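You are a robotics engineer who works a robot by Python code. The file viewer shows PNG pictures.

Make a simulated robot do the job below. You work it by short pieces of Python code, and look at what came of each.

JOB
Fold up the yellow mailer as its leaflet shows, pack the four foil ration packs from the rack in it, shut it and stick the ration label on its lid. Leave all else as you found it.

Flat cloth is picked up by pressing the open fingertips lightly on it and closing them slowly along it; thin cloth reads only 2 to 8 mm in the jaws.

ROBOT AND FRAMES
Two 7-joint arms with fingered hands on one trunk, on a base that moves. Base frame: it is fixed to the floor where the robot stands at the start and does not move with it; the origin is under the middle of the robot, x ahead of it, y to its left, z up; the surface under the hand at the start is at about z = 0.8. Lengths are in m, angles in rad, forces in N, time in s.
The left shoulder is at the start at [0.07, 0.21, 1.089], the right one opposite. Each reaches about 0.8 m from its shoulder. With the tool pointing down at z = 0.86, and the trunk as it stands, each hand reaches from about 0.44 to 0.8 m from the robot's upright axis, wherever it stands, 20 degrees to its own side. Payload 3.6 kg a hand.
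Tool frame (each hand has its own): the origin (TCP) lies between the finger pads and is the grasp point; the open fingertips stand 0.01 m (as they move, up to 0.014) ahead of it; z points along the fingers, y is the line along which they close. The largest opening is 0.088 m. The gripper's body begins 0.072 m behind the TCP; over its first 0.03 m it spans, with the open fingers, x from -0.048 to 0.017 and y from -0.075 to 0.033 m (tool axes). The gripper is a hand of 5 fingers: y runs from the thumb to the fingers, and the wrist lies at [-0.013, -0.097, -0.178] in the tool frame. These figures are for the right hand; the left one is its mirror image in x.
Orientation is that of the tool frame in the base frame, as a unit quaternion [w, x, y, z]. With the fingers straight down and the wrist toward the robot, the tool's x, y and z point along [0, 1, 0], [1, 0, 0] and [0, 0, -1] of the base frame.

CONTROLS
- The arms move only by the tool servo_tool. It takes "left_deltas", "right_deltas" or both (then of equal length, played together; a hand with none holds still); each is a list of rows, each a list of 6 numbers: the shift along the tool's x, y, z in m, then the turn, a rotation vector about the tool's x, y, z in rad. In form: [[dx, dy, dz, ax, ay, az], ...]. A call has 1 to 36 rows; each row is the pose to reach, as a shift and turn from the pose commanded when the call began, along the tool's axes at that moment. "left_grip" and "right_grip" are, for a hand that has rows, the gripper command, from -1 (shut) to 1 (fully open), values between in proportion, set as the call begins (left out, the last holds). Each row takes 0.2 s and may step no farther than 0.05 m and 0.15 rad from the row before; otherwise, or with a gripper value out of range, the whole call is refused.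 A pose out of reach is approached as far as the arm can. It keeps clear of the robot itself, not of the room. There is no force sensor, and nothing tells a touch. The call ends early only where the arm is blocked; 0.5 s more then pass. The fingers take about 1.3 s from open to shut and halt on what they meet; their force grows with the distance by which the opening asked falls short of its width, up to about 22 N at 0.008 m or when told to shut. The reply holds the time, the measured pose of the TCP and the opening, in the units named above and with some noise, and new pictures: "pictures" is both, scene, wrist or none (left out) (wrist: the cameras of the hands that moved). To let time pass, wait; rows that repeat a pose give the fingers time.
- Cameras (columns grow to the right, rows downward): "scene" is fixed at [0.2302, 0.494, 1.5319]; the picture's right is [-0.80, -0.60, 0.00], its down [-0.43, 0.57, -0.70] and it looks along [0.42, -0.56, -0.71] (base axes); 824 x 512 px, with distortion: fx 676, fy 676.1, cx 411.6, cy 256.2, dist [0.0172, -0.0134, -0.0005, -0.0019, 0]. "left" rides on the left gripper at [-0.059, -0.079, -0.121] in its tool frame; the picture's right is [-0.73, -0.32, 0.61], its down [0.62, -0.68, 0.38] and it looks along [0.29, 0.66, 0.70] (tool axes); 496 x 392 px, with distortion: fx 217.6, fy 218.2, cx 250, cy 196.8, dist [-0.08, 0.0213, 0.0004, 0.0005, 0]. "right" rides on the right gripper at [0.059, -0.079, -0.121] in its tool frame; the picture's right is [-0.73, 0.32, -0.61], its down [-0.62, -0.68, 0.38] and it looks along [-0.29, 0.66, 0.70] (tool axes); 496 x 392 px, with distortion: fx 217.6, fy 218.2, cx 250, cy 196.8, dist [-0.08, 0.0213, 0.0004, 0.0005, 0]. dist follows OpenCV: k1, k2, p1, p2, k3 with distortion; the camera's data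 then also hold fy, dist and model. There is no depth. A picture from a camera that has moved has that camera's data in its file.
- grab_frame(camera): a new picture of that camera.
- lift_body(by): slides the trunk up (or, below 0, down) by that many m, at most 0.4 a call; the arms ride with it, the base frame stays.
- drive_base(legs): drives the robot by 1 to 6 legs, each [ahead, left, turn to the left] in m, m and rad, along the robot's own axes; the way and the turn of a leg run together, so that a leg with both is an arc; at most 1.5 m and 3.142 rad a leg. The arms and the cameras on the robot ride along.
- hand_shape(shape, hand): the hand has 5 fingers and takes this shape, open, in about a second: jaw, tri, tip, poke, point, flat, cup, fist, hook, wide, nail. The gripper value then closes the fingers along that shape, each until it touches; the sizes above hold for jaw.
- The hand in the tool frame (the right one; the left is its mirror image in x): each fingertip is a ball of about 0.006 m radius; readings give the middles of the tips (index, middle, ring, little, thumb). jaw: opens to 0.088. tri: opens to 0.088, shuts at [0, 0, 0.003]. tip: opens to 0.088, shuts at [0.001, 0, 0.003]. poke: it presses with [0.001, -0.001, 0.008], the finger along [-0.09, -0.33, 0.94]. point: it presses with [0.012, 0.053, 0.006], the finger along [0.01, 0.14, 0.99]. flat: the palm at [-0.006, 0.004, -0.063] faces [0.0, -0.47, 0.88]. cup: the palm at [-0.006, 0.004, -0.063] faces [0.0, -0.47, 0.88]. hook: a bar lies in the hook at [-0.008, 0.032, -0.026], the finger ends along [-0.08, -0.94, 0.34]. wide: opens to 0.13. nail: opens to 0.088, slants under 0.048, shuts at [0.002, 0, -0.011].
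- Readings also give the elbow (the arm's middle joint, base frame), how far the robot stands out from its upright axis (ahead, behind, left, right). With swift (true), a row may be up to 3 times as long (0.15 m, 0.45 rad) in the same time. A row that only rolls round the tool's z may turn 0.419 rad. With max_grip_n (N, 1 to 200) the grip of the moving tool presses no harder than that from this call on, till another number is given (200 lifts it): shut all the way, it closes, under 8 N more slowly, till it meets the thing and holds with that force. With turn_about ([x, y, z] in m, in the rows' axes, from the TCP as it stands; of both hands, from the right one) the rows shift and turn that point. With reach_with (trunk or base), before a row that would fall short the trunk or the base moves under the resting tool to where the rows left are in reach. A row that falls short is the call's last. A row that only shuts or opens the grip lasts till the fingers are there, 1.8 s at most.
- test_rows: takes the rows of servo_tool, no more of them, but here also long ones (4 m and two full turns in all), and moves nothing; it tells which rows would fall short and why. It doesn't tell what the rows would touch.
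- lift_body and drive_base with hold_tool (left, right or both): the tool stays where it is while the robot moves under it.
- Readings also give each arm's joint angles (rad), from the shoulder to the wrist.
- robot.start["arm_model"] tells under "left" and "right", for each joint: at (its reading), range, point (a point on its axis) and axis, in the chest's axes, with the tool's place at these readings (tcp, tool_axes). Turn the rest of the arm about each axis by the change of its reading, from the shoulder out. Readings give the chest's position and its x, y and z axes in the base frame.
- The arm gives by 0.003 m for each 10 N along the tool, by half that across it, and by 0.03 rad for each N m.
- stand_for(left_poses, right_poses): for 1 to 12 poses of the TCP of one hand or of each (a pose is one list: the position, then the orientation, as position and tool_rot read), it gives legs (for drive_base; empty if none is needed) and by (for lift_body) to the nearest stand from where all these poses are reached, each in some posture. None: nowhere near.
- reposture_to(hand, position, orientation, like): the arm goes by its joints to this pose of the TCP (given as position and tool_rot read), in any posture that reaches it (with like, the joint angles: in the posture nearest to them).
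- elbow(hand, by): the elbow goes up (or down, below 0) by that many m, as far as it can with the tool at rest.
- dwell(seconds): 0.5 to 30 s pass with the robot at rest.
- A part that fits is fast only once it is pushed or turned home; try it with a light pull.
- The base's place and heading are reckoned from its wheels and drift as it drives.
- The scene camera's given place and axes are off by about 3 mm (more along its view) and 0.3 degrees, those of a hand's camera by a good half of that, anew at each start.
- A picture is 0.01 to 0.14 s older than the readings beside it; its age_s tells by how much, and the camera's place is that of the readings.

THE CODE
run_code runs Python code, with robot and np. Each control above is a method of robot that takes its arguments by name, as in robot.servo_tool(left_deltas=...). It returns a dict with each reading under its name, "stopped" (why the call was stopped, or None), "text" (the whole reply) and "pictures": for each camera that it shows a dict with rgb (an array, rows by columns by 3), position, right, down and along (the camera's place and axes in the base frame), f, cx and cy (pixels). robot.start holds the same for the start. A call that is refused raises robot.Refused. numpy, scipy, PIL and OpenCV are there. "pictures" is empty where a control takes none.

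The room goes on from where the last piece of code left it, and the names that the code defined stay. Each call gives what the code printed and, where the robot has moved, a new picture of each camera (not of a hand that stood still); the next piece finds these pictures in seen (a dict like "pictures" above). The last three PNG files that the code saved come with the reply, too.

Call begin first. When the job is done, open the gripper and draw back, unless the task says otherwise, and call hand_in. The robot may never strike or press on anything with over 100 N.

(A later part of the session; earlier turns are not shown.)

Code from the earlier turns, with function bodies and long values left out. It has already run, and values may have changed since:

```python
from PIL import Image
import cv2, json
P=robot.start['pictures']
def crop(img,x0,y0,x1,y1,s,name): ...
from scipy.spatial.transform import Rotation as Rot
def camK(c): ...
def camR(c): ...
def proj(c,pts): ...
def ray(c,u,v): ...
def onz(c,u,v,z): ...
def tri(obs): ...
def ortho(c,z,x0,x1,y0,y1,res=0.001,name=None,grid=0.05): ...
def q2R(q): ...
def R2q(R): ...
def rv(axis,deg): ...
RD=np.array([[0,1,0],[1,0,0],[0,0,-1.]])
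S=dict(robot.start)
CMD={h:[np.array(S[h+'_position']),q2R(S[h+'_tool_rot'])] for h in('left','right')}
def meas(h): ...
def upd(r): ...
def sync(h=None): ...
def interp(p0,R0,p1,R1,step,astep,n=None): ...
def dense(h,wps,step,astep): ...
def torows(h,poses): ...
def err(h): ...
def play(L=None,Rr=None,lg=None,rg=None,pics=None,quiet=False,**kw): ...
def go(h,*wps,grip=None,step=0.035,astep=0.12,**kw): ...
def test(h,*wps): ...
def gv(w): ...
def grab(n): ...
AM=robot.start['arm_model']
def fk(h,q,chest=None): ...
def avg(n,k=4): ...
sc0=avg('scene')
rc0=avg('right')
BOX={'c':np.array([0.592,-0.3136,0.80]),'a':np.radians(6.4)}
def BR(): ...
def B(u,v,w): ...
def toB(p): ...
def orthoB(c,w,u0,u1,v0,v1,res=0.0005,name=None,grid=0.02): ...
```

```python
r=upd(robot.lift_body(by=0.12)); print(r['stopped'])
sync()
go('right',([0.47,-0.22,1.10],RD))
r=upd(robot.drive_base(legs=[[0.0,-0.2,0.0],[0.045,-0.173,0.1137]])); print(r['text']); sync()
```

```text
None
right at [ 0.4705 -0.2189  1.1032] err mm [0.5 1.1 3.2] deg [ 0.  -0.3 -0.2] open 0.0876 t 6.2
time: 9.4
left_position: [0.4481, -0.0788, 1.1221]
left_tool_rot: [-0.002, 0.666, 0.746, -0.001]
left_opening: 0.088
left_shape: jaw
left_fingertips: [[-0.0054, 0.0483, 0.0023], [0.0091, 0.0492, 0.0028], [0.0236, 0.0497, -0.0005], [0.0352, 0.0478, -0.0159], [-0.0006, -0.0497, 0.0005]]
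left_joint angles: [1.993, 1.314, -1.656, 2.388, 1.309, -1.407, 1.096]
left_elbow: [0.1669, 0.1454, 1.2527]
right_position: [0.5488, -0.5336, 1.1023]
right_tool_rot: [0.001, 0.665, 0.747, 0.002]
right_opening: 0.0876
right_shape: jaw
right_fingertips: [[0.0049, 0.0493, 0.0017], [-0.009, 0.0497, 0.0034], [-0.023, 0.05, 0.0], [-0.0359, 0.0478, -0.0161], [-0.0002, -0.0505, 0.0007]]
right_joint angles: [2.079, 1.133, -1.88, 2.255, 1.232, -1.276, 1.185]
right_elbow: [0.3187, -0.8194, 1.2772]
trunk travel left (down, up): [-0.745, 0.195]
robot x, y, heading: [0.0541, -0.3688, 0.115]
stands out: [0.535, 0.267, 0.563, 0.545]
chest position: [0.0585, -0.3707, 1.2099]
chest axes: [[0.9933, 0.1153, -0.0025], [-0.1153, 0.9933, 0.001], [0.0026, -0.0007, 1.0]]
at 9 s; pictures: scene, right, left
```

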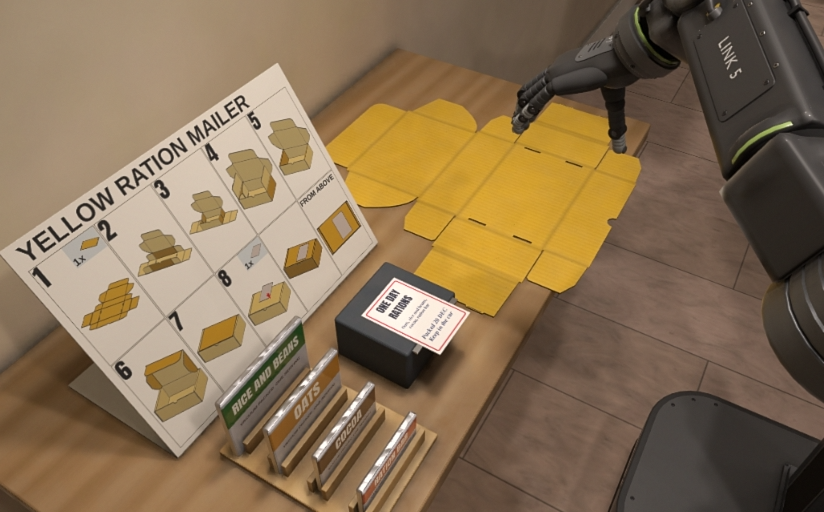

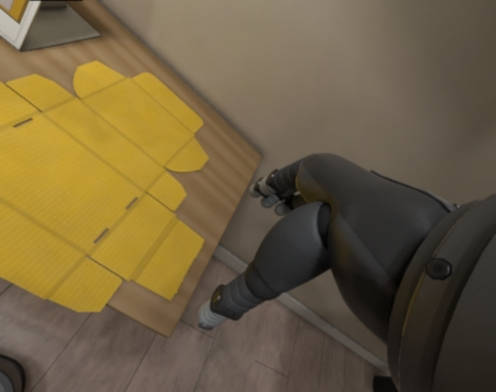

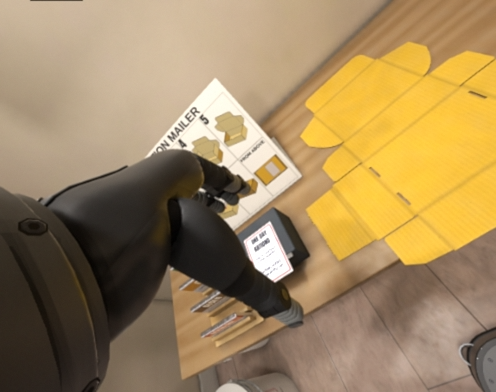

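```python
def mir(pl,s): return [(u,s*v) for u,v in pl]
PAN={} # name: (parent, hinge point(u,v), outward dir(u,v), polygon) in mm, flat coords
PAN['base']=(None,None,None,[(-74,-116.5),(-74,116.5),(74.5,116.5),(74.5,-116.5)])
PAN['F']=('base',(-74,0),(-1,0),[(-74,-113),(-148,-113),(-148,-10),(-138,0),(-148,10),(-148,113),(-74,113)])
PAN['K']=('base',(74.5,0),(1,0),[(74.5,-113),(150,-113),(150,113),(74.5,113)])
PAN['lid']=('K',(150,0),(1,0),[(150,-104.5),(294,-104.5),(294,104.5),(150,104.5)])
PAN['T']=('lid',(294,0),(1,0),[(294,-101),(346,-101),(359,-95),(364,-83),(364,83),(359,95),(346,101),(294,101)])
for s,n in((1,'L'),(-1,'R')):
    PAN['eF'+n]=('F',(0,s*113),(0,s),mir([(-76,113),(-76,182),(-130,182),(-142,158),(-146,113)],s))
    PAN['eK'+n]=('K',(0,s*113),(0,s),mir([(77,113),(78,182),(131,182),(144,158),(148,113)],s))
    PAN['D'+n]=('lid',(0,s*104.5),(0,s),mir([(152,104.5),(156,121),(166,137),(187,155),(214,171),(263,171),(286,104.5)],s))
    PAN['S'+n]=('base',(0,s*116.5),(0,s),mir([(-74,116.5),(-74,191),(75,191),(75,116.5)],s))
    PAN['P'+n]=('S'+n,(0,s*191),(0,s),mir([(-71,191),(-71,199),(72,199),(72,191)],s))
    PAN['I'+n]=('P'+n,(0,s*199),(0,s),mir([(-71,199),(-68,271),(68,271),(72,199)],s))
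ANG={k:0. for k in PAN}
HZ=0.0015
def panT(n,A=None):
    A=A or ANG
    par,hp,od,_=PAN[n]
    if par is None: return np.eye(3),np.zeros(3)
    R,t=panT(par,A); o=np.array([od[0],od[1],0.]); ax=np.cross(o,[0,0,1.]); p=np.array([hp[0]/1e3,hp[1]/1e3,HZ])
    Ri=rv(ax,A[n]); return R@Ri,R@(p-Ri@p)+t
def panPt(n,u,v,dw=0,A=None):
    R,t=panT(n,A); return R@np.array([u/1e3,v/1e3,HZ+dw/1e3])+t
def panPoly(n,A=None):
    R,t=panT(n,A); return np.array([[u/1e3,v/1e3,HZ] for u,v in PAN[n][3]])@R.T+t
OFF={'d':np.zeros(3),'a':0.}  # scene-frame -> robot-frame correction
def fixcam(c):
    if c['rgb'].shape[1]!=824 or c.get('fixed'): return c
    c=dict(c); Rz=Rot.from_rotvec([0,0,OFF['a']]).as_matrix(); o=np.array([0.592,-0.3136,0.8])
    c['position']=Rz@(c['position']-o)+o+OFF['d']
    for k in('right','down','along'): c[k]=Rz@c[k]
    c['fixed']=True; return c
def overlay(c,box=None,s=2,name=None,A=None,pts=None,draw=True):
    c=fixcam(c)
    H,W=c['rgb'].shape[:2]; x0,y0,x1,y1=box or (0,0,W,H)
    im=cv2.resize(c['rgb'][y0:y1,x0:x1],None,fx=s,fy=s,interpolation=cv2.INTER_CUBIC)
    f=lambda P_: (proj(c,P_)-[x0,y0]+0.5)*s-0.5
    if draw:
      for n in PAN:
        pl=panPoly(n,A)@BR().T+BOX['c']
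        for a,b in zip(pl,np.roll(pl,-1,0)):
            uv=f(np.linspace(a,b,8))
            for p,q in zip(uv[:-1],uv[1:]):
                if np.abs(p).max()<4000 and np.abs(q).max()<4000: cv2.line(im,tuple((p*16).astype(int)),tuple((q*16).astype(int)),(0,60,255),1,cv2.LINE_AA,4)
    if pts is not None:
        for p in f(pts):
            if np.abs(p).max()<4000: cv2.circle(im,tuple((p*16).astype(int)),3*16,(255,0,0),1,cv2.LINE_AA,4)
    if name: Image.fromarray(im).save(name)
    return im
def tips(h):
    p,R=meas(h); return np.array(S[h+'_fingertips'])@R.T+p
overlay(seen['scene'],(310,60,700,340),3,'a.png',pts=tips('left'))
Image.fromarray(np.hstack([overlay(seen['left'],(230,10,496,340),3,pts=tips('left')),overlay(seen['right'],(0,10,280,340),3,pts=tips('right'))])).save('b.png')
```

```text
at 9 s; pictures: a.png, b.png
```

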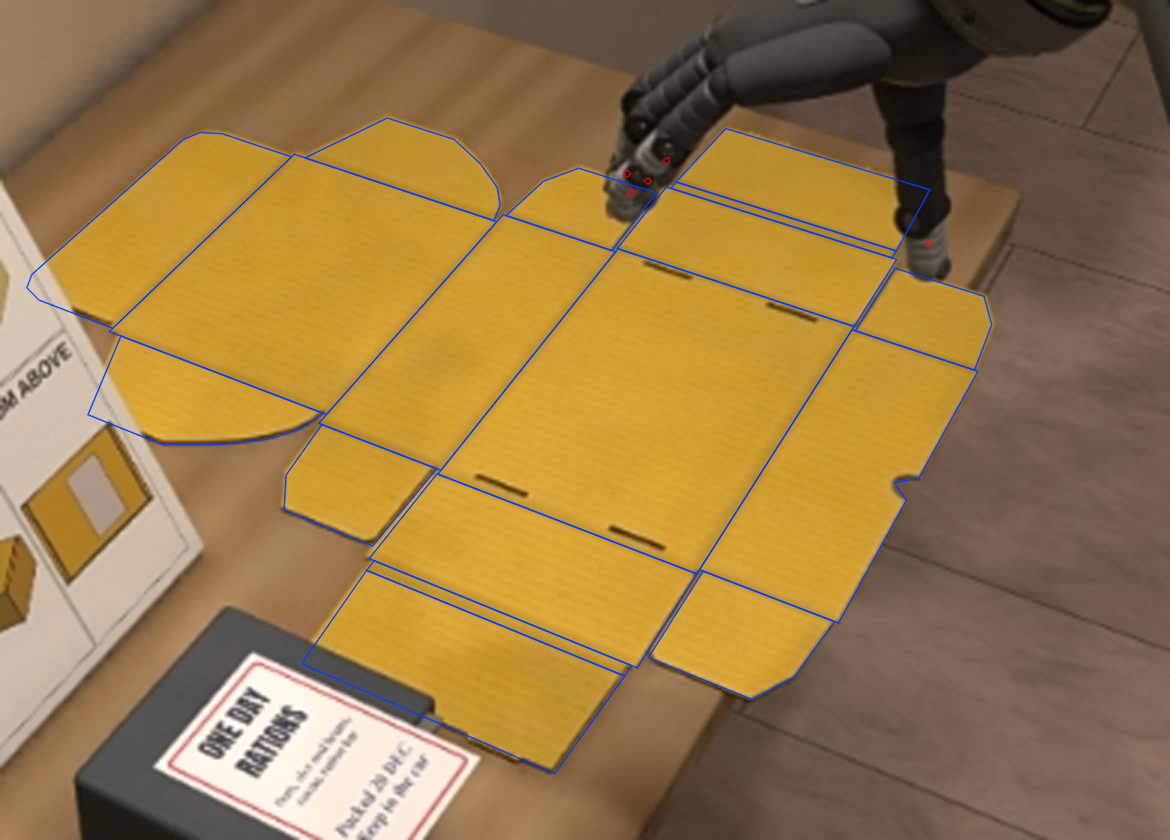

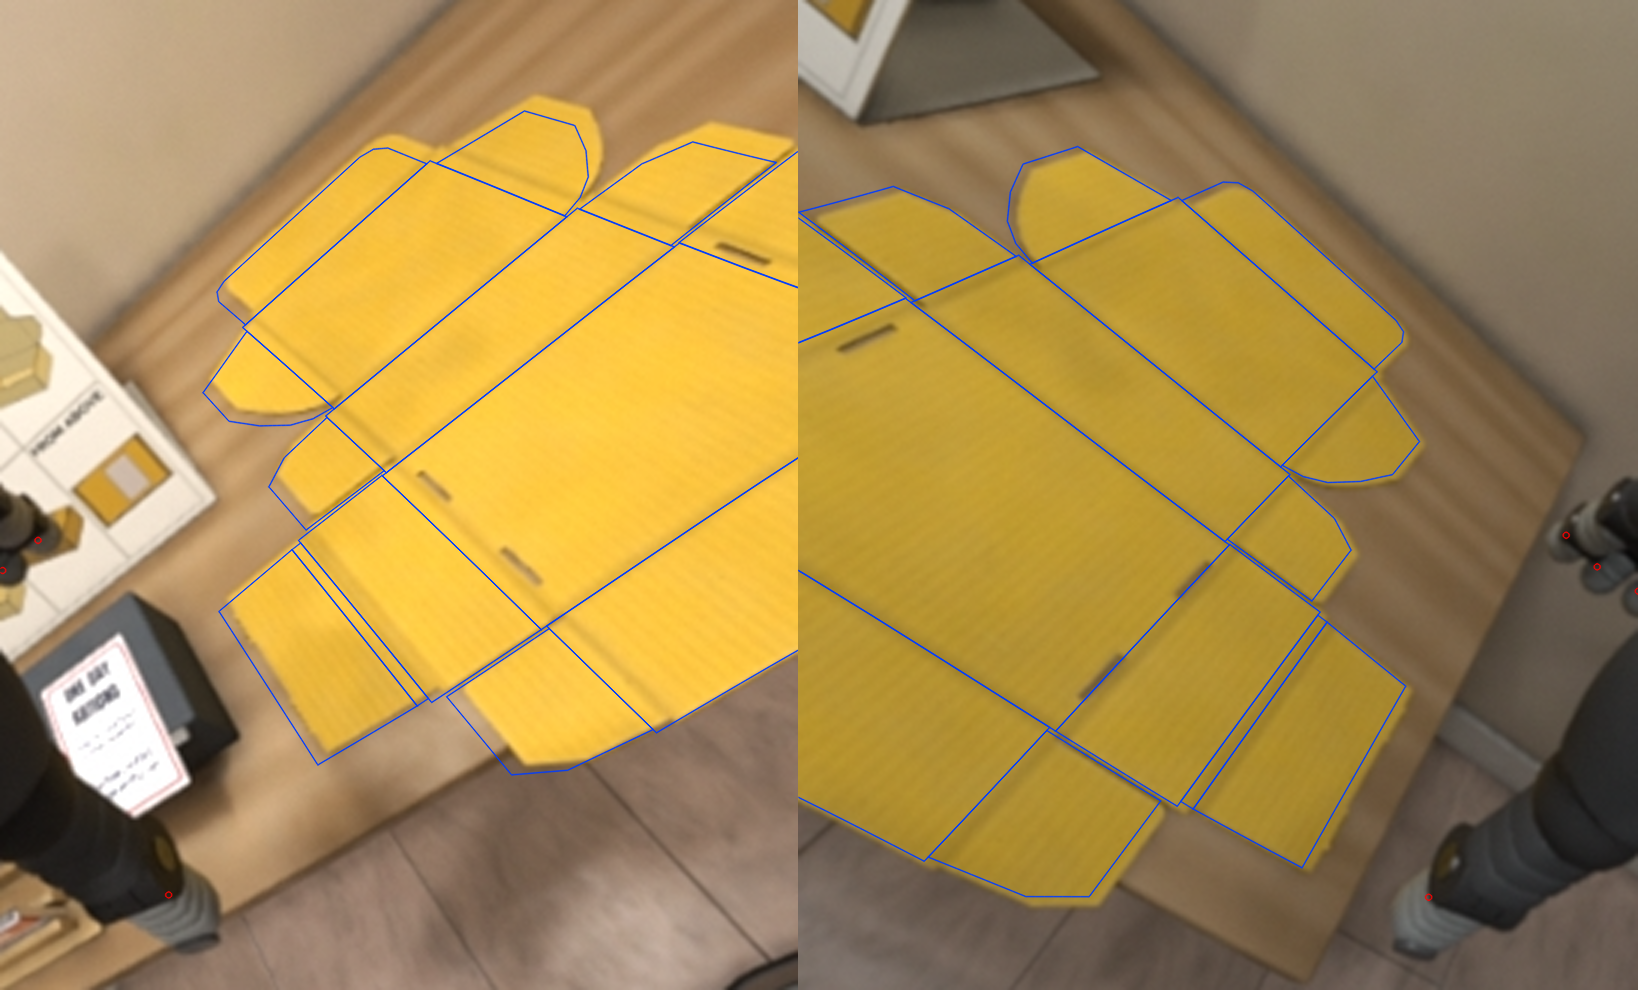

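```python
from scipy.optimize import least_squares
from scipy import ndimage as ndi
def yellowness(rgb):
    f=rgb.astype(np.float32)+1
    return (f[...,1]-f[...,2])/(f[...,1]+f[...,2])   # yellow ~0.55, wood ~0.25
def darkmask(rgb):
    f=rgb.astype(np.float32); return (f.max(2)<95)|((f.max(2)-f.min(2))<25)
def edge_samples(A,step=0.008):
    out=[]
    for n in PAN:
        pl=np.array(PAN[n][3],float)
        for a,b in zip(pl,np.roll(pl,-1,0)):
            m=max(1,int(np.linalg.norm(b-a)/1e3/step))
            for t in (np.arange(m)+0.5)/m: 
                p=a+(b-a)*t; d=(b-a)/np.linalg.norm(b-a); out.append((n,p,d))
    return out
ES=edge_samples(ANG)
ESN=[e[0] for e in ES]; ESP=np.array([[e[1][0]/1e3,e[1][1]/1e3,HZ] for e in ES]); ESD=np.array([[e[2][0],e[2][1],0] for e in ES])
ESI={n:np.array([i for i,x in enumerate(ESN) if x==n]) for n in PAN}
def espts(A,c0,a0):
    Pp=np.zeros_like(ESP);D=np.zeros_like(ESP); Rz=Rot.from_rotvec([0,0,a0]).as_matrix()
    for n,ix in ESI.items():
        R,t=panT(n,A); Pp[ix]=(ESP[ix]@R.T+t)@Rz.T+c0; D[ix]=ESD[ix]@R.T@Rz.T
    return Pp,D
def modelmask(c,A,c0,a0):
    m=np.zeros(c['rgb'].shape[:2],np.uint8); Rz=Rot.from_rotvec([0,0,a0]).as_matrix()
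    for n in PAN:
        pl=panPoly(n,A)@Rz.T+c0; d=np.vstack([np.linspace(a,b,6)[:-1] for a,b in zip(pl,np.roll(pl,-1,0))]); uv=proj(c,d); uv=uv[uv[:,0]>-9000]
        if len(uv)>2: cv2.fillPoly(m,[(uv*16).astype(np.int32)],1,cv2.LINE_8,4)
    return m
def fitbox(cams,free=('x','y','a'),A=None,srch=(8,5,3,3),apply=False,thr=0.40,verbose=True):
    A=dict(A or ANG); c0=BOX['c'].copy(); a0=BOX['a']; cams=[fixcam(c) for c in cams]
    Ys=[cv2.GaussianBlur(yellowness(c['rgb']),(0,0),0.7) for c in cams]; Ds=[cv2.dilate(darkmask(c['rgb']).astype(np.uint8),np.ones((3,3))) for c in cams]
    def unpack(x):
        c=c0.copy();a=a0;AA=dict(A)
        for k,v in zip(free,x):
            if k=='x':c[0]+=v/1e3
            elif k=='y':c[1]+=v/1e3
            elif k=='z':c[2]+=v/1e3
            elif k=='a':a+=np.radians(v)
            else: AA[k]+=v
        return AA,c,a
    x=np.zeros(len(free))
    for sr in srch:
        AA,c,a=unpack(x); Pp,D=espts(AA,c,a); M=[]
        for cam,Y,Dk in zip(cams,Ys,Ds):
            mm=modelmask(cam,AA,c,a); H,W=mm.shape
            uv=proj(cam,Pp); t=proj(cam,Pp+D*0.002)-uv; t/=np.linalg.norm(t,axis=1,keepdims=True)+1e-9; nr=np.stack([-t[:,1],t[:,0]],1)
            ok=(uv[:,0]>sr+4)&(uv[:,0]<W-sr-5)&(uv[:,1]>sr+4)&(uv[:,1]<H-sr-5); ix=[];tg=[];ns=[]
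            for i in np.where(ok)[0]:
                g=lambda k: mm[int(round(uv[i,1]+k*nr[i,1])),int(round(uv[i,0]+k*nr[i,0]))]
                a1,b1=g(2)+g(4),g(-2)+g(-4)
                if {a1,b1}!={0,2}: continue
                n=nr[i] if a1==0 else -nr[i]
                ks=np.arange(-sr-1,sr+1.01,0.5); q=uv[i]+ks[:,None]*n
                y=ndi.map_coordinates(Y,[q[:,1],q[:,0]],order=1); dk=Dk[q[:,1].round().astype(int),q[:,0].round().astype(int)]
                cr=np.where((y[:-1]>thr)&(y[1:]<=thr))[0]
                if len(cr)==0: continue
                j=cr[np.argmin(np.abs(ks[cr]))]
                if dk[j:j+6].mean()>0.9: continue
                k=ks[j]+0.5*(y[j]-thr)/(y[j]-y[j+1]); ix.append(i);tg.append(uv[i]+k*n);ns.append(n)
            M.append((np.array(ix,int),np.array(tg).reshape(-1,2),np.array(ns).reshape(-1,2)))
        def res(x):
            Pp,_=espts(*unpack(x)); return np.concatenate([((proj(cam,Pp[ix])-tg)*ns).sum(1) for cam,(ix,tg,ns) in zip(cams,M) if len(ix)]+[x*0.02])
        o=least_squares(res,x,loss='soft_l1',f_scale=0.7); x=o.x
    AA,c,a=unpack(x)
    if verbose: print('fit',{k:round(float(AA[k] if k in AA else v),1) for k,v in zip(free,x)},'n',[len(m[0]) for m in M],'med',np.round(np.median(np.abs(o.fun)),2))
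    if apply: ANG.update(AA); BOX['c']=c; BOX['a']=a
    return AA,c,a
upd(robot.dwell(seconds=0.5))
lc,rc,sc=avg('left',2),avg('right',2),avg('scene',2)
for nm,cs in(('sc',[sc]),('rc0',[rc0]),('l',[lc]),('r',[rc]),('lr',[lc,rc])):
    print(nm,end=' ');fitbox(cs,('x','y','a'))
fitbox([lc,rc],('x','y','z','a'));fitbox([sc0,rc0,P['right']],('x','y','z','a'));
```

```text
sc fit {'x': 0.6, 'y': 1.4, 'a': -0.3} n [198] med 0.52
rc0 fit {'x': 0.1, 'y': -2.1, 'a': 0.1} n [159] med 0.68
l fit {'x': 4.6, 'y': -11.1, 'a': -0.2} n [168] med 0.46
r fit {'x': 0.4, 'y': -5.1, 'a': -0.2} n [166] med 0.86
lr fit {'x': 2.2, 'y': -7.1, 'a': -0.5} n [165, 168] med 1.1
fit {'x': 2.1, 'y': -7.3, 'z': 0.5, 'a': -0.5} n [167, 168] med 1.12
fit {'x': 0.9, 'y': -2.1, 'z': -2.1, 'a': -0.1} n [205, 156, 173] med 0.57
at 10 s; pictures: scene
```

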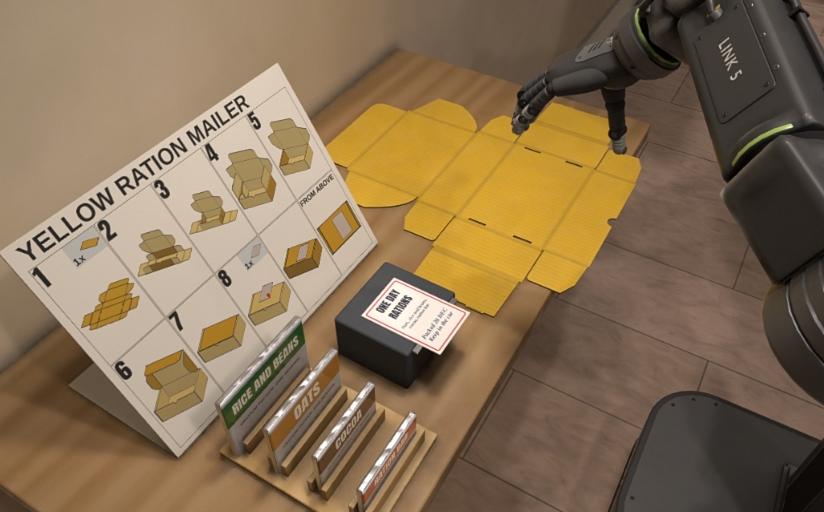

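```python
def TR(yaw=0,pitch=0,roll=0):
    # tool down in box frame; pitch>0 tips fingers forward (away), roll>0 tips fingers to the left; yaw about vertical, applied last
    return BR()@rv([0,0,1],yaw)@rv([0,1,0],-pitch)@rv([1,0,0],roll)@RD
go('left',([0.55,-0.05,1.10],TR(0,0,-40)))
ims=[];SH={}
for sh in ['point','poke','flat','hook','nail','tip','cup','fist']:
    r=upd(robot.hand_shape(shape=sh,hand='left')); SH[sh]=np.array(r['left_fingertips']); print(sh,r['left_opening'],r['left_fingertips'])
    c=grab('scene'); u,v=proj(c,meas('left')[0])[0].astype(int)
    ims.append(overlay(c,(max(0,u-90),max(0,v-120),max(0,u-90)+240,max(0,v-120)+190),1.7,pts=tips('left'),draw=False))
Image.fromarray(np.vstack([np.hstack(ims[:4]),np.hstack(ims[4:])])).save('a.png')
```

```text
left at [ 0.5503 -0.0494  1.0999] err mm [ 0.3  0.6 -0.1] deg [-0.2 -0.1  0.3] open 0.088 t 12.4
point 0.0001 [[-0.0117, 0.0562, -0.001], [0.0075, -0.006, -0.0437], [0.0209, -0.0083, -0.0498], [0.0306, -0.0092, -0.0501], [-0.0159, 0.0281, -0.0228]]
poke 0.0001 [[-0.0008, 0.0048, 0.0038], [0.0086, -0.0035, -0.0343], [0.0207, -0.0059, -0.0424], [0.0325, -0.0065, -0.0473], [-0.0082, 0.0004, -0.0324]]
flat 0.0805 [[-0.0074, 0.0761, -0.0147], [0.0092, 0.083, -0.0116], [0.0269, 0.0767, -0.0152], [0.0471, 0.057, -0.0234], [-0.0372, 0.0454, -0.0396]]
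hook 0.0399 [[-0.0072, 0.0284, -0.0141], [0.0074, 0.0331, -0.0084], [0.0242, 0.0295, -0.0119], [0.0409, 0.0218, -0.0225], [-0.0413, 0.0413, -0.0347]]
nail 0.0808 [[0.0, 0.0462, 0.0041], [0.0085, -0.0024, -0.0373], [0.0213, -0.0046, -0.0431], [0.0309, -0.0058, -0.0488], [-0.0071, -0.046, 0.0031]]
tip 0.0844 [[0.0, 0.0462, 0.0041], [0.008, -0.0031, -0.0392], [0.0213, -0.0054, -0.0463], [0.0295, -0.0076, -0.0517], [0.0005, -0.0496, 0.0016]]
cup 0.0489 [[-0.0144, 0.0804, -0.0194], [0.0074, 0.0858, -0.0136], [0.0308, 0.0811, -0.0189], [0.0507, 0.0567, -0.0253], [-0.0468, 0.0314, -0.0277]]
fist 0.0 [[-0.0047, -0.0053, -0.045], [0.0078, -0.0055, -0.0445], [0.0202, -0.0084, -0.0476], [0.0313, -0.0091, -0.0508], [-0.0178, 0.0166, -0.017]]
at 22 s; pictures: scene, left, a.png
```

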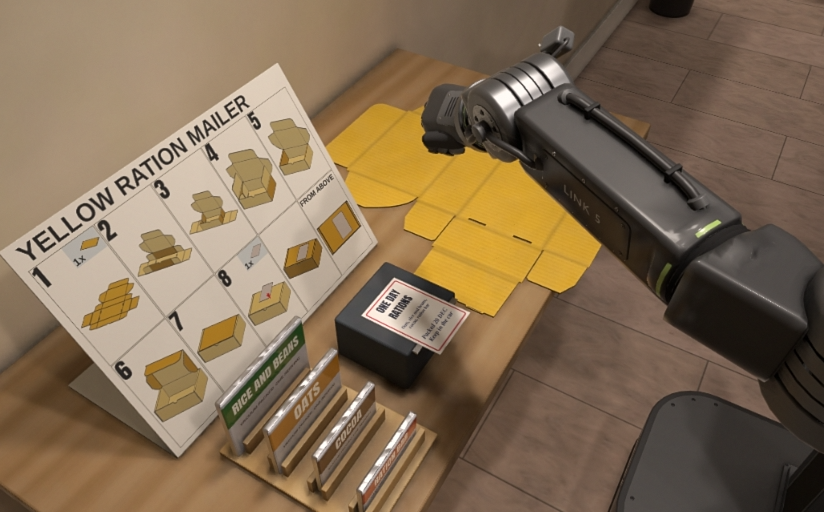

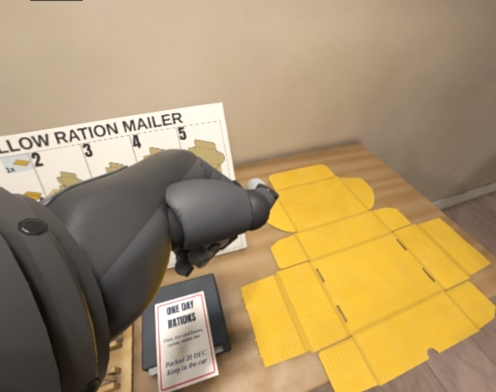

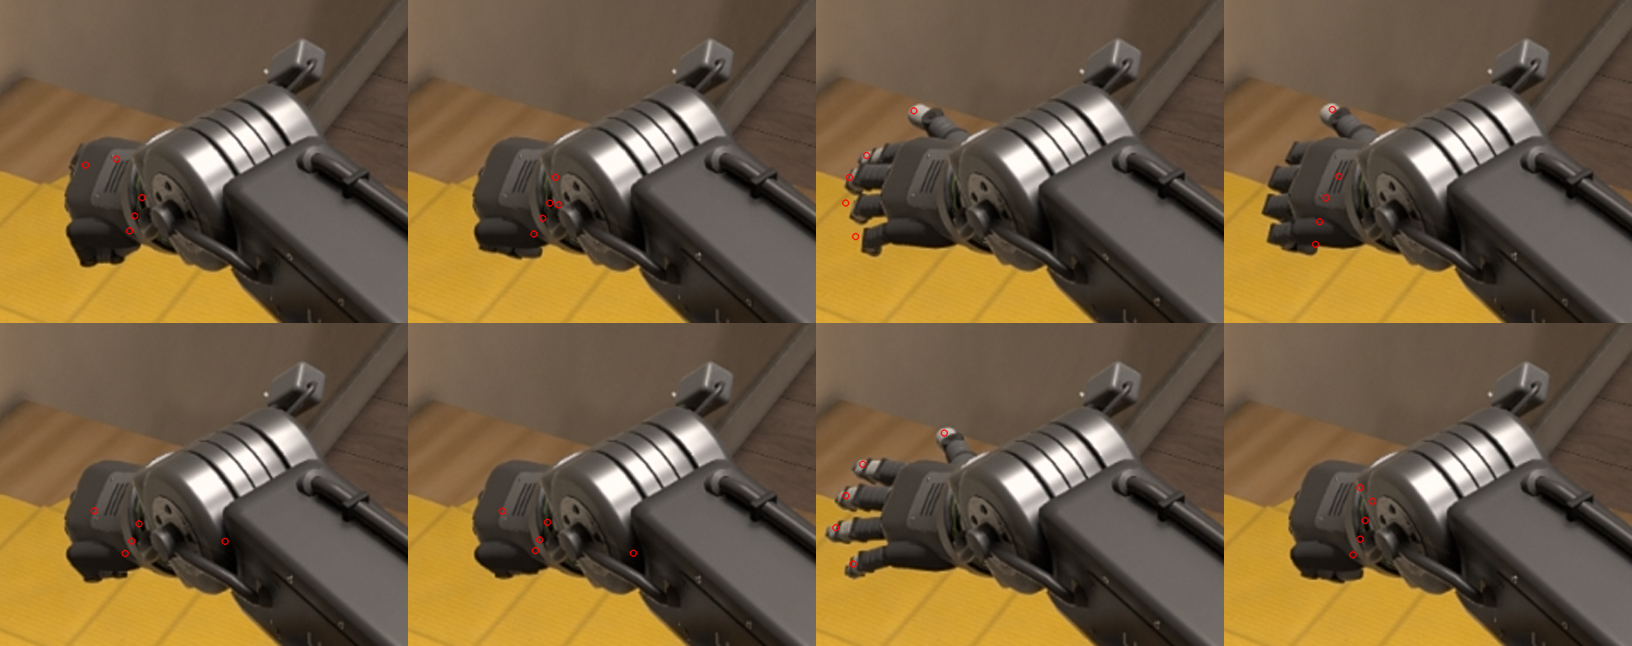

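```python
CAL={'left':[],'right':[]}
def calshot(h):
    upd(robot.dwell(seconds=0.5)); c=avg(h,2); CAL[h].append((c,meas(h)))
calshot('left')
for p,R in [(B(-0.08,0.12,0.16),TR(0,-10,-40)),(B(-0.02,0.10,0.14),TR(-50,-10,-20)),(B(-0.10,0.02,0.13),TR(-15,0,-30))]:
    print(test('left',(p,R))[:60]); go('left',(p,R)); calshot('left')
go('left',(B(-0.15,0.15,0.22),TR(0,0,-20)),(B(-0.20,0.36,0.28),TR(0,0,-20)))
Image.fromarray(np.vstack([np.hstack([overlay(c,s=1.5) for c,_ in CAL['left'][i:i+2]]) for i in(0,2)])).save('a.png')
```

```text
every row is in reach
left fingertips at the last pose, as n
left at [ 0.4962 -0.203   0.961 ] err mm [-2.9  0.3  1. ] deg [-0.2 -0.2  0.3] open 0.0 t 24.6
every row is in reach
left fingertips at the last pose, as n
left at [ 0.5603 -0.2153  0.9394] err mm [-0.7  1.2 -0.6] deg [-0.3 -0.1  0. ] open 0.0806 t 28.2
every row is in reach
left fingertips at the last pose, as n
left at [ 0.4897 -0.3037  0.93  ] err mm [-0.7  1.2  0. ] deg [-0.1 -0.3 -0.1] open 0.0806 t 30.3
left at [ 0.4407 -0.2028  1.0041] err mm [  87.6 -224.7  -75.9] deg [-2.3  0.1 -2.6] open 0.0806 t 32.3
at 32 s; pictures: scene, left, a.png
```

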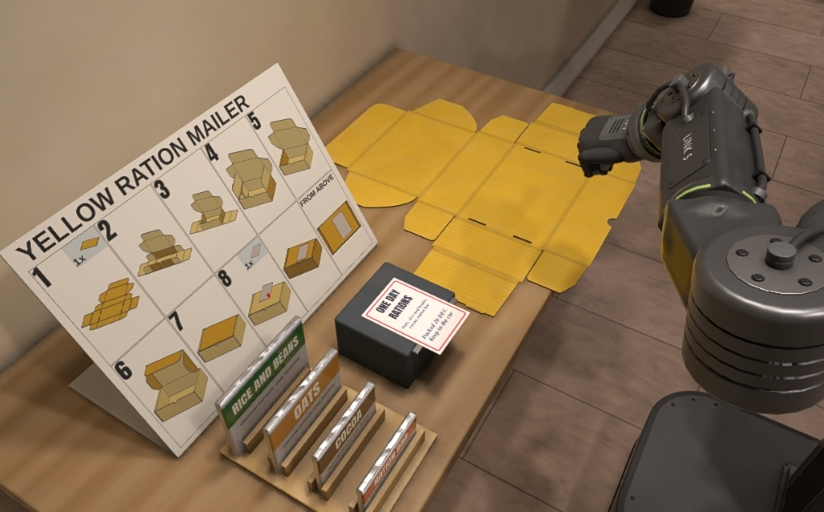

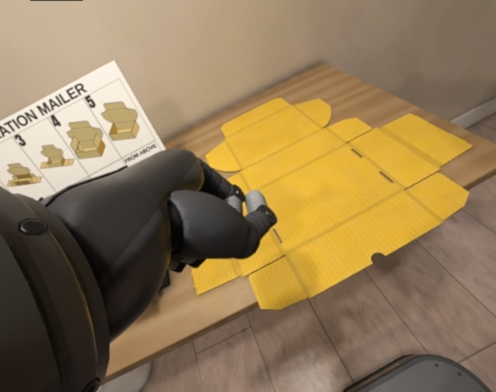

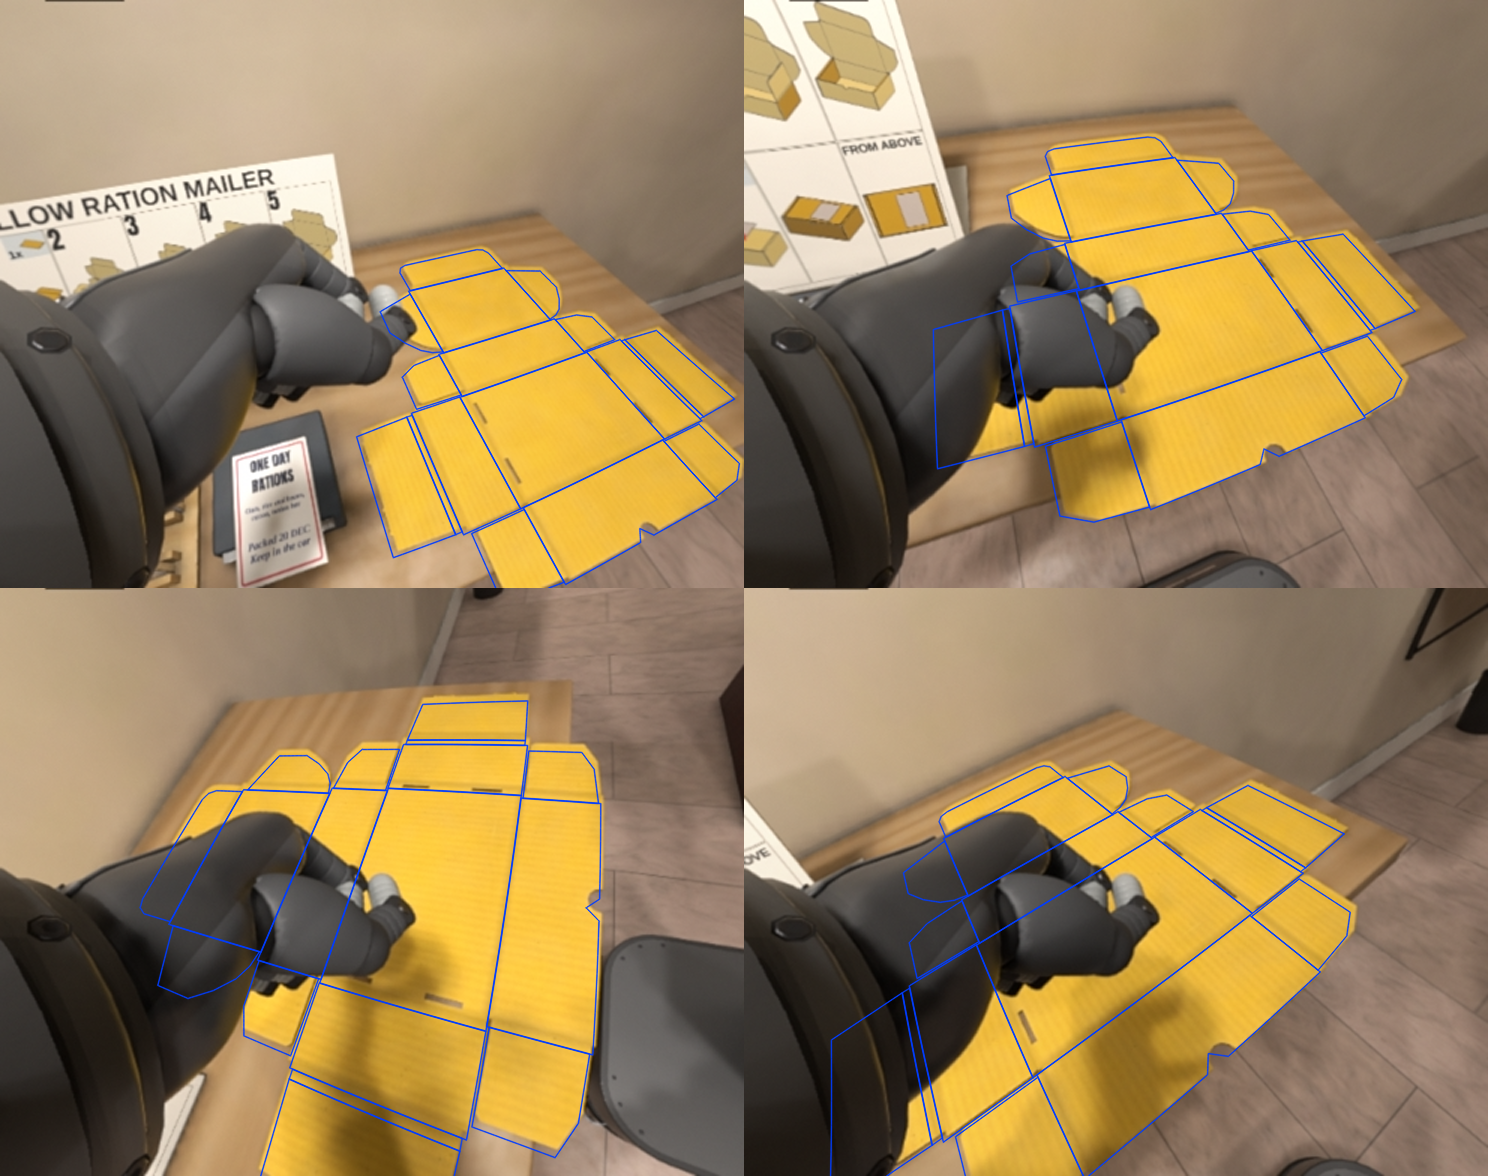

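```python
upd(robot.hand_shape(shape='fist',hand='right'))
for p,R in [(B(-0.04,-0.22,0.25),TR(0,0,30)),(B(-0.08,-0.12,0.16),TR(0,-10,40)),(B(-0.02,-0.10,0.14),TR(50,-10,20)),(B(-0.10,-0.02,0.13),TR(15,0,30))]:
    print(test('right',(p,R))[:60]); go('right',(p,R)); calshot('right')
go('right',(B(-0.05,0.12,0.30),TR(20,0,35)))
ims=[];SHR={}
for sh in ['point','poke','flat','hook','nail','jaw','tri','fist']:
    r=upd(robot.hand_shape(shape=sh,hand='right')); SHR[sh]=np.array(r['right_fingertips'])
    c=grab('scene'); u,v=proj(c,meas('right')[0])[0].astype(int)
    x0=max(0,u-100);y0=max(0,v-130)
    ims.append(overlay(c,(x0,y0,x0+220,y0+170),1.9,pts=tips('right'),draw=False))
Image.fromarray(np.vstack([np.hstack(ims[:4]),np.hstack(ims[4:])])).save('a.png')
```

```text
every row is in reach
right fingertips at the last pose, as 
right at [ 0.5761 -0.5368  1.0514] err mm [-0.7 -0.1  1.4] deg [ 0.1 -0.1 -0.1] open 0.0806 t 35.6
every row is in reach
right fingertips at the last pose, as 
right at [ 0.5259 -0.4389  0.9615] err mm [0.  2.9 1.5] deg [-0.1 -0.1 -0.2] open 0.0806 t 37.7
every row is in reach
right fingertips at the last pose, as 
right at [ 0.5834 -0.4158  0.9407] err mm [ 0.1 -0.6  0.7] deg [ 0.1  0.  -0.3] open 0.0806 t 40.9
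every row is in reach
right fingertips at the last pose, as 
right at [ 0.4951 -0.3438  0.9301] err mm [0.2 0.8 0.1] deg [ 0.  -0.1 -0.3] open 0.0806 t 43.3
right at [ 0.5291 -0.1988  1.1003] err mm [0.2 1.1 0.3] deg [-0.2 -0.2 -0.1] open 0.0806 t 45.9
at 56 s; pictures: scene, right, a.png
```

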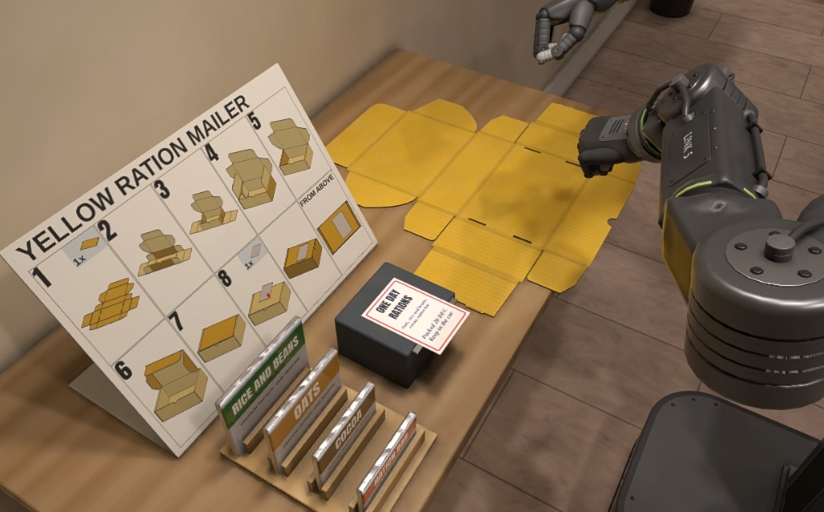

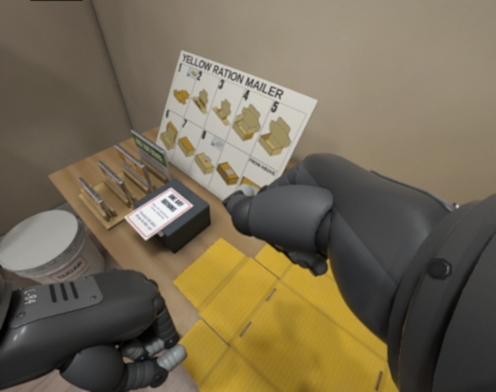

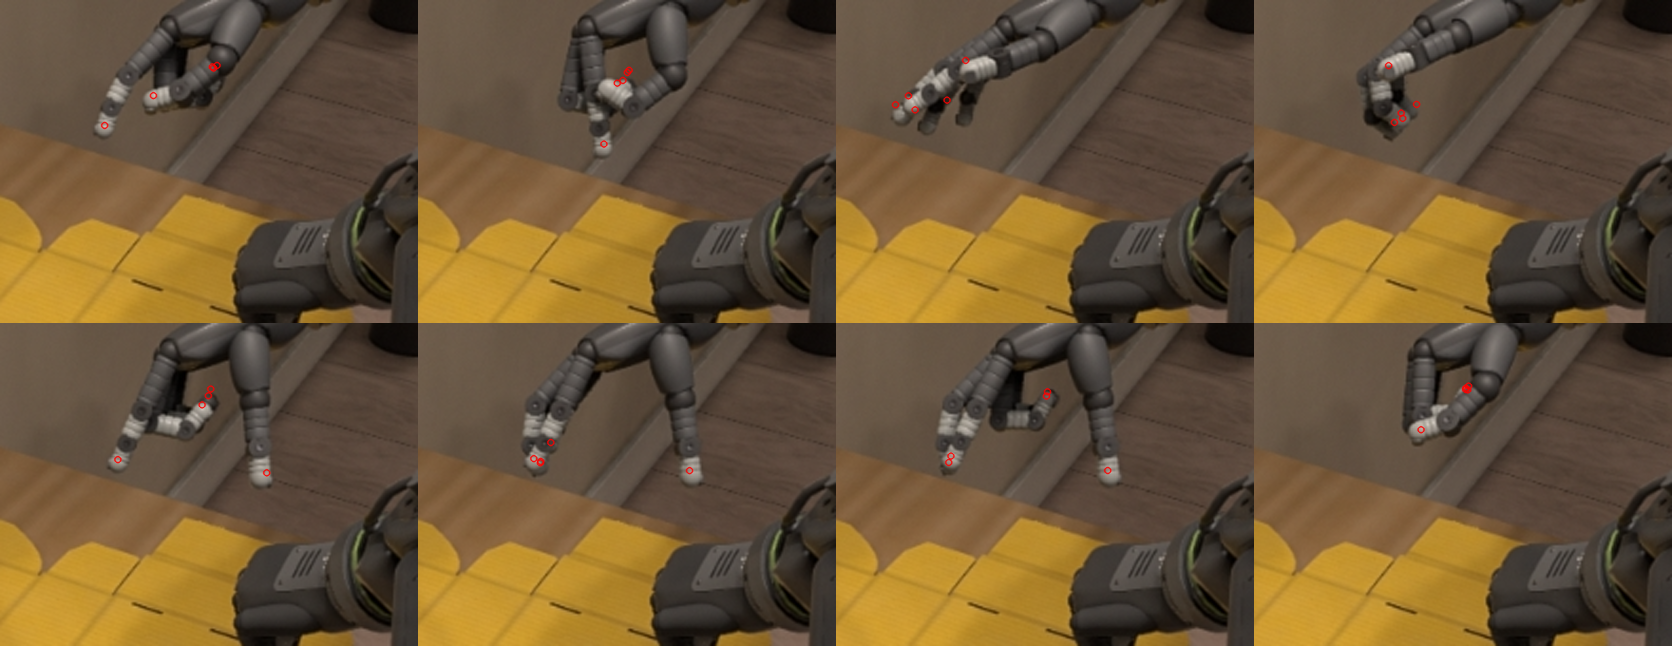

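```python
class Short(Exception): pass
def play(L=None,Rr=None,lg=None,rg=None,pics=None,quiet=False,tol=0.012,**kw):
    n=max(len(L or []),len(Rr or []))
    if L: L=L+[L[-1]]*(n-len(L))
    if Rr: Rr=Rr+[Rr[-1]]*(n-len(Rr))
    i=0; act=[(p,h) for p,h in((L,'left'),(Rr,'right')) if p]
    while i<n:
        j=min(n,i+36)
        for poses,h in act:
            while j>i+1 and max(np.linalg.norm(Rot.from_matrix(CMD[h][1].T@R).as_rotvec()) for p,R in poses[i:j])>2.8: j-=1
        a=dict(kw)
        for poses,h in act: a[h+'_deltas']=torows(h,poses[i:j])
        if i==0:
            if lg is not None: a['left_grip']=float(lg)
            if rg is not None: a['right_grip']=float(rg)
        if j==n and pics: a['pictures']=pics
        r=upd(robot.servo_tool(**a))
        for poses,h in act: CMD[h]=[poses[j-1][0].copy(),poses[j-1][1].copy()]
        extra=[l for l in r['text'].split('\n') if l.split(':')[0] not in r]
        bad=r['stopped'] or any(np.linalg.norm(err(h)[0])>tol or np.linalg.norm(err(h)[1])>6 for _,h in act) or any('short' in l for l in extra)
        if extra: print('MSG',extra)
        if bad:
            print('STOPPED/SHORT',r['stopped'])
            for poses,h in act: print(h,'atB',toB(meas(h)[0]),'err',*err(h),S[h+'_joint angles']); sync(h)
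            raise Short()
        i=j
    if not quiet:
        for poses,h in act:
            e=err(h); print(h,'B',np.round(toB(meas(h)[0])*1000,1),'errB',np.round(e[0]@BR()*1000,1),'deg',np.round(e[1],1),'op',S[h+'_opening'],'t',S['time'])
    return r
sync()
CC={'left':np.zeros(6),'right':np.zeros(6),'scene':np.zeros(6)}
def applycc(c,x):
    c=dict(c); Rm=camR(c); c['position']=c['position']+Rm.T@x[:3]/1e3; Rm=Rot.from_rotvec(np.radians(x[3:])).as_matrix()@Rm
    c['right'],c['down'],c['along']=Rm; c['fixed']=True; return c
def matches(cam,Pp,D,mm,sr,thr=0.40):
    Y=cv2.GaussianBlur(yellowness(cam['rgb']),(0,0),0.7); Dk=cv2.dilate(darkmask(cam['rgb']).astype(np.uint8),np.ones((3,3))); H,W=mm.shape
    uv=proj(cam,Pp); t=proj(cam,Pp+D*0.002)-uv; t/=np.linalg.norm(t,axis=1,keepdims=True)+1e-9; nr=np.stack([-t[:,1],t[:,0]],1)
    ok=(uv[:,0]>sr+4)&(uv[:,0]<W-sr-5)&(uv[:,1]>sr+4)&(uv[:,1]<H-sr-5); ix=[];tg=[];ns=[]
    for i in np.where(ok)[0]:
        g=lambda k: int(mm[int(round(uv[i,1]+k*nr[i,1])),int(round(uv[i,0]+k*nr[i,0]))])
        a1,b1=g(2)+g(4),g(-2)+g(-4)
        if {a1,b1}!={0,2}: continue
        n=nr[i] if a1==0 else -nr[i]
        ks=np.arange(-sr-3,sr+3.01,0.5); q=uv[i]+ks[:,None]*n
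        y=ndi.map_coordinates(Y,[q[:,1],q[:,0]],order=1,mode='nearest'); dk=Dk[np.clip(q[:,1].round().astype(int),0,H-1),np.clip(q[:,0].round().astype(int),0,W-1)]
        gy=y[:-2]-y[2:]; gy[:4]=0; gy[-4:]=0; j=int(np.argmax(gy))
        if gy[j]<0.04 or y[max(0,j-3)]<thr or dk[j+1:j+7].mean()>0.9 or j<=4 or j>=len(gy)-5: continue
        dj=0.5*(gy[j-1]-gy[j+1])/(gy[j-1]-2*gy[j]+gy[j+1]-1e-9)
        ix.append(i);tg.append(uv[i]+(ks[j+1]+0.5*dj)*n);ns.append(n)
    return np.array(ix,int),np.array(tg).reshape(-1,2),np.array(ns).reshape(-1,2)
views=[('left',c) for c,_ in CAL['left']]+[('left',lc)]+[('right',c) for c,_ in CAL['right']]+[('right',rc),('scene',sc0)]
x=np.zeros(4+18+1); x[0]=2;x[1]=-7
def unp(x): return BOX['c']+x[:3]/1e3,BOX['a']+np.radians(x[3]),{'left':x[4:10],'right':x[10:16],'scene':x[16:22]}
for sr in(7,4,3,3):
    c0,a0,cc=unp(x); Pp,D=espts(ANG,c0,a0)
    M=[matches(applycc(c,cc[k]),Pp,D,modelmask(applycc(c,cc[k]),ANG,c0,a0),sr) for k,c in views]
    def res(x):
        c0,a0,cc=unp(x); Pp,_=espts(ANG,c0,a0)
        return np.concatenate([((proj(applycc(c,cc[k]),Pp[ix])-tg)*ns).sum(1)+x[22] for (k,c),(ix,tg,ns) in zip(views,M)]+[x[4:16]/np.tile([1.,1,1,.15,.15,.15],2),x[16:22]/np.array([8,8,4,.3,.3,.3])])
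    o=least_squares(res,x,loss='soft_l1',f_scale=1.); x=o.x
    print(np.round(x,2),[len(m[0]) for m in M],np.median(np.abs(o.fun)))
```

```text
[  1.65  -5.23   1.77  -0.14  -0.31  -0.88   2.75   0.43  -0.02  -0.08  -0.71  -1.7    0.68   0.01  -0.04  -0.03   7.25 -10.78   2.62   0.31   0.23   0.04
   0.35] [140, 119, 103, 94, 107, 127, 121, 111, 94, 123, 167] 0.4187270752431952
[  1.9   -5.24   1.82  -0.14  -0.44  -0.96   2.83   0.4   -0.03  -0.1   -0.33  -1.57   1.06  -0.02  -0.01  -0.02   6.43 -11.28   3.85   0.32   0.2    0.02
   0.33] [142, 113, 98, 89, 110, 131, 113, 112, 92, 123, 162] 0.398156032763136
[  1.91  -5.31   1.87  -0.14  -0.63  -0.68   2.81   0.37  -0.06  -0.09  -0.43  -1.75   0.91  -0.    -0.03  -0.01   5.98 -10.79   4.56   0.29   0.16   0.03
   0.33] [145, 115, 106, 88, 104, 129, 109, 109, 91, 123, 168] 0.39760268499816664
[  1.95  -5.19   1.88  -0.14  -0.5   -0.96   2.82   0.4   -0.03  -0.09  -0.34  -1.76   0.95  -0.01  -0.01  -0.02   5.54 -10.37   5.05   0.26   0.15  -0.01
   0.33] [149, 115, 101, 86, 112, 132, 110, 108, 90, 123, 163] 0.39817201822410403
at 56 s; pictures: none, as the robot has not moved
```

```python
c0,a0,CC=unp(x); BOX['c']=c0; BOX['a']=a0; BOX0=dict(c=c0.copy(),a=a0); print(BOX)
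def fixcam(c): return c
def grab(n): return applycc(robot.grab_frame(camera=n)['pictures'][n],CC[n])
def SN(n): return applycc(seen[n],CC[n])
MCP=np.array([[9,21,-67],[-7,23,-66],[-22,19,-68],[-37,12,-70]],float)
def handspheres(h,ft=None):
    ft=np.array(S[h+'_fingertips'] if ft is None else ft,float)*1e3; ft=ft.copy()
    if h=='left': ft[:,0]*=-1
    sp=[];lab=[]
    def seg(a,b,r,n,l):
        for t in np.linspace(0,1,n): sp.append(list(np.array(a)+(np.array(b,float)-a)*t)+[r]); lab.append(l)
    for i in range(4):
        m=MCP[i];t=ft[i];d=np.linalg.norm(t-m); l1=44 if i<3 else 38
        if d<50:
            pip=np.array([t[0]*.5+m[0]*.5,m[1]+1,m[2]+l1+2]); dip=pip+[0,-19,2]; seg(m,pip,8,5,'f%d'%i); seg(pip,dip,7,3,'f%d'%i); seg(dip,t,6.5,3,'f%d'%i)
        else:
            l2=36; e=(t-m)/d; a=min(l1,(l1*l1-l2*l2+d*d)/(2*d)); hh=np.sqrt(max(0,l1*l1-a*a))*0.8; n=np.array([0,e[2],-e[1]]); pip=m+e*a+n*hh
            seg(m,pip,8,6,'f%d'%i); seg(pip,pip+(t-pip)*0.8,7,4,'f%d'%i); seg(t,t,6.3,1,'tip%d'%i)
    tb=np.array([3,-28,-82.]); t=ft[4]; d=np.linalg.norm(t-tb); e=(t-tb)/d; n=np.array([0,-e[2],e[1]]); k=tb+e*d*0.5+n*np.sqrt(max(0,44**2-(d/2)**2))*0.9
    seg(tb,k,12,4,'th'); seg(k,k+(t-k)*0.8,8,5,'th'); seg(t,t,7,1,'tip4')
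    for xx in(7,-7,-21,-35): seg([xx*0.8-3,-35,-102],[xx,14 if xx>-30 else 6,-72],13,5,'palm')
    seg([-13,-52,-118],[-13,-64,-134],34,2,'ring'); seg([-13,-97,-178],[-13,-97,-178],58,1,'wrist'); seg([62,-87,-130],[62,-87,-130],22,1,'cam')
    sp=np.array(sp)/1e3
    if h=='left': sp[:,0]*=-1
    return sp,lab
def wsph(h,p,R,ft=None):
    sp,lab=handspheres(h,ft); return np.c_[sp[:,:3]@R.T+p,sp[:,3]],lab
from matplotlib.path import Path as MPath
def polydist(pts2,poly):
    d=np.full(len(pts2),1e9)
    for a,b in zip(poly,np.roll(poly,-1,0)):
        t=np.clip(((pts2-a)@(b-a))/((b-a)@(b-a)),0,1); d=np.minimum(d,np.linalg.norm(pts2-a-t[:,None]*(b-a),axis=1))
    d[MPath(poly).contains_points(pts2)]=0; return d
TABLE=dict(c=BOX0['c'].copy(),a=BOX0['a'])
def toT(p): return (np.array(p)-TABLE['c'])@Rot.from_rotvec([0,0,TABLE['a']]).as_matrix()
def TB(u,v,w): return TABLE['c']+Rot.from_rotvec([0,0,TABLE['a']]).as_matrix()@np.array([u,v,w],float)
OBST={'table':([-0.118,-0.297,-0.05],[0.44,0.9,0]),'disp':([-0.02,0.315,0],[0.12,0.45,0.07]),'leaf':([0.15,0.235,0],[0.34,0.66,0.27]),'wall':([0.44,-2,-1],[1,2,2])}
def clear(h,p,R,A=None,ft=None,lim=6,other=None):
    sp,lab=wsph(h,p,R,ft); q=toB(sp[:,:3]); out={}
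    for n in PAN:
        Rm,t=panT(n,A); l=(q-t)@Rm; d=np.hypot(polydist(l[:,:2],np.array(PAN[n][3])/1e3),l[:,2]-HZ)-0.0015-sp[:,3]
        for i in np.where(d<lim/1e3)[0]: k=n+'/'+lab[i]; out[k]=min(out.get(k,99),round(d[i]*1e3))
    q=toT(sp[:,:3])
    for n,(lo,hi) in OBST.items():
        d=np.linalg.norm(np.maximum(0,np.maximum(np.array(lo)-q,q-hi)),axis=1)-sp[:,3]
        for i in np.where(d<lim/1e3)[0]: k=n+'/'+lab[i]; out[k]=min(out.get(k,99),round(d[i]*1e3))
    oh='left' if h=='right' else 'right'
    so,lo=wsph(oh,*(other or CMD[oh])); d=np.linalg.norm(sp[:,None,:3]-so[None,:,:3],axis=2)-sp[:,None,3]-so[None,:,3]
    if d.min()<0.015: i,j=np.unravel_index(d.argmin(),d.shape); out['OTHER '+lo[j]+'/'+lab[i]]=round(d.min()*1e3)
    return out
def ik(h,p,R,q0=None,chest=None,marg=0.03):
    q0=np.array(q0 if q0 is not None else S[h+'_joint angles']); lo,hi=np.array(AM[h]['range']).T; lo=lo+marg;hi=hi-marg
    def f(q):
        pp,RR,_,_=fk(h,q,chest); return np.r_[(pp-p)*10,Rot.from_matrix(RR@R.T).as_rotvec()*2,(q-q0)*0.01]
    o=least_squares(f,np.clip(q0,lo+1e-3,hi-1e-3),bounds=(lo,hi),max_nfev=60); return o.x,np.linalg.norm(o.fun[:6])
def tcp_for(h,ptw,R,off): return np.array(ptw)-R@np.array(off)
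def mirx(a): a=np.array(a,float).copy(); a[...,0]*=-1; return a
SHP={'right':dict(SHR),'left':{k:mirx(v) for k,v in SHR.items()}}
def drawhand(c,h,box,s):
    im=overlay(c,box,s,draw=False); sp,lab=wsph(h,*meas(h)); uv=(proj(c,sp[:,:3])-box[:2]+0.5)*s; z=(sp[:,:3]-c['position'])@c['along']
    for p,r in zip(uv,sp[:,3]/z*c['f']*s): cv2.circle(im,tuple(p.astype(int)),int(r),(0,255,0),1)
    return im
upd(robot.hand_shape(shape='point',hand='left')); upd(robot.hand_shape(shape='jaw',hand='right'))
go('right',(B(-0.05,-0.10,0.22),TR(40,0,10)))
Image.fromarray(drawhand(grab('scene'),'right',(450,0,824,260),3)).save('a.png')
for R in [TR(90,0,0),TR(70,0,0),TR(60,10,0)]: print(test('right',(B(0.01,-0.05,0.008),R))[:200])
```

```text
{'c': array([ 0.5939, -0.3188,  0.8019]), 'a': np.float64(0.10920075643787885)}
Traceback (most recent call last):
  File "code14", line 29, in <module>
    from matplotlib.path import Path as MPath
ModuleNotFoundError: No module named 'matplotlib'
at 56 s; pictures: none, as the robot has not moved
```

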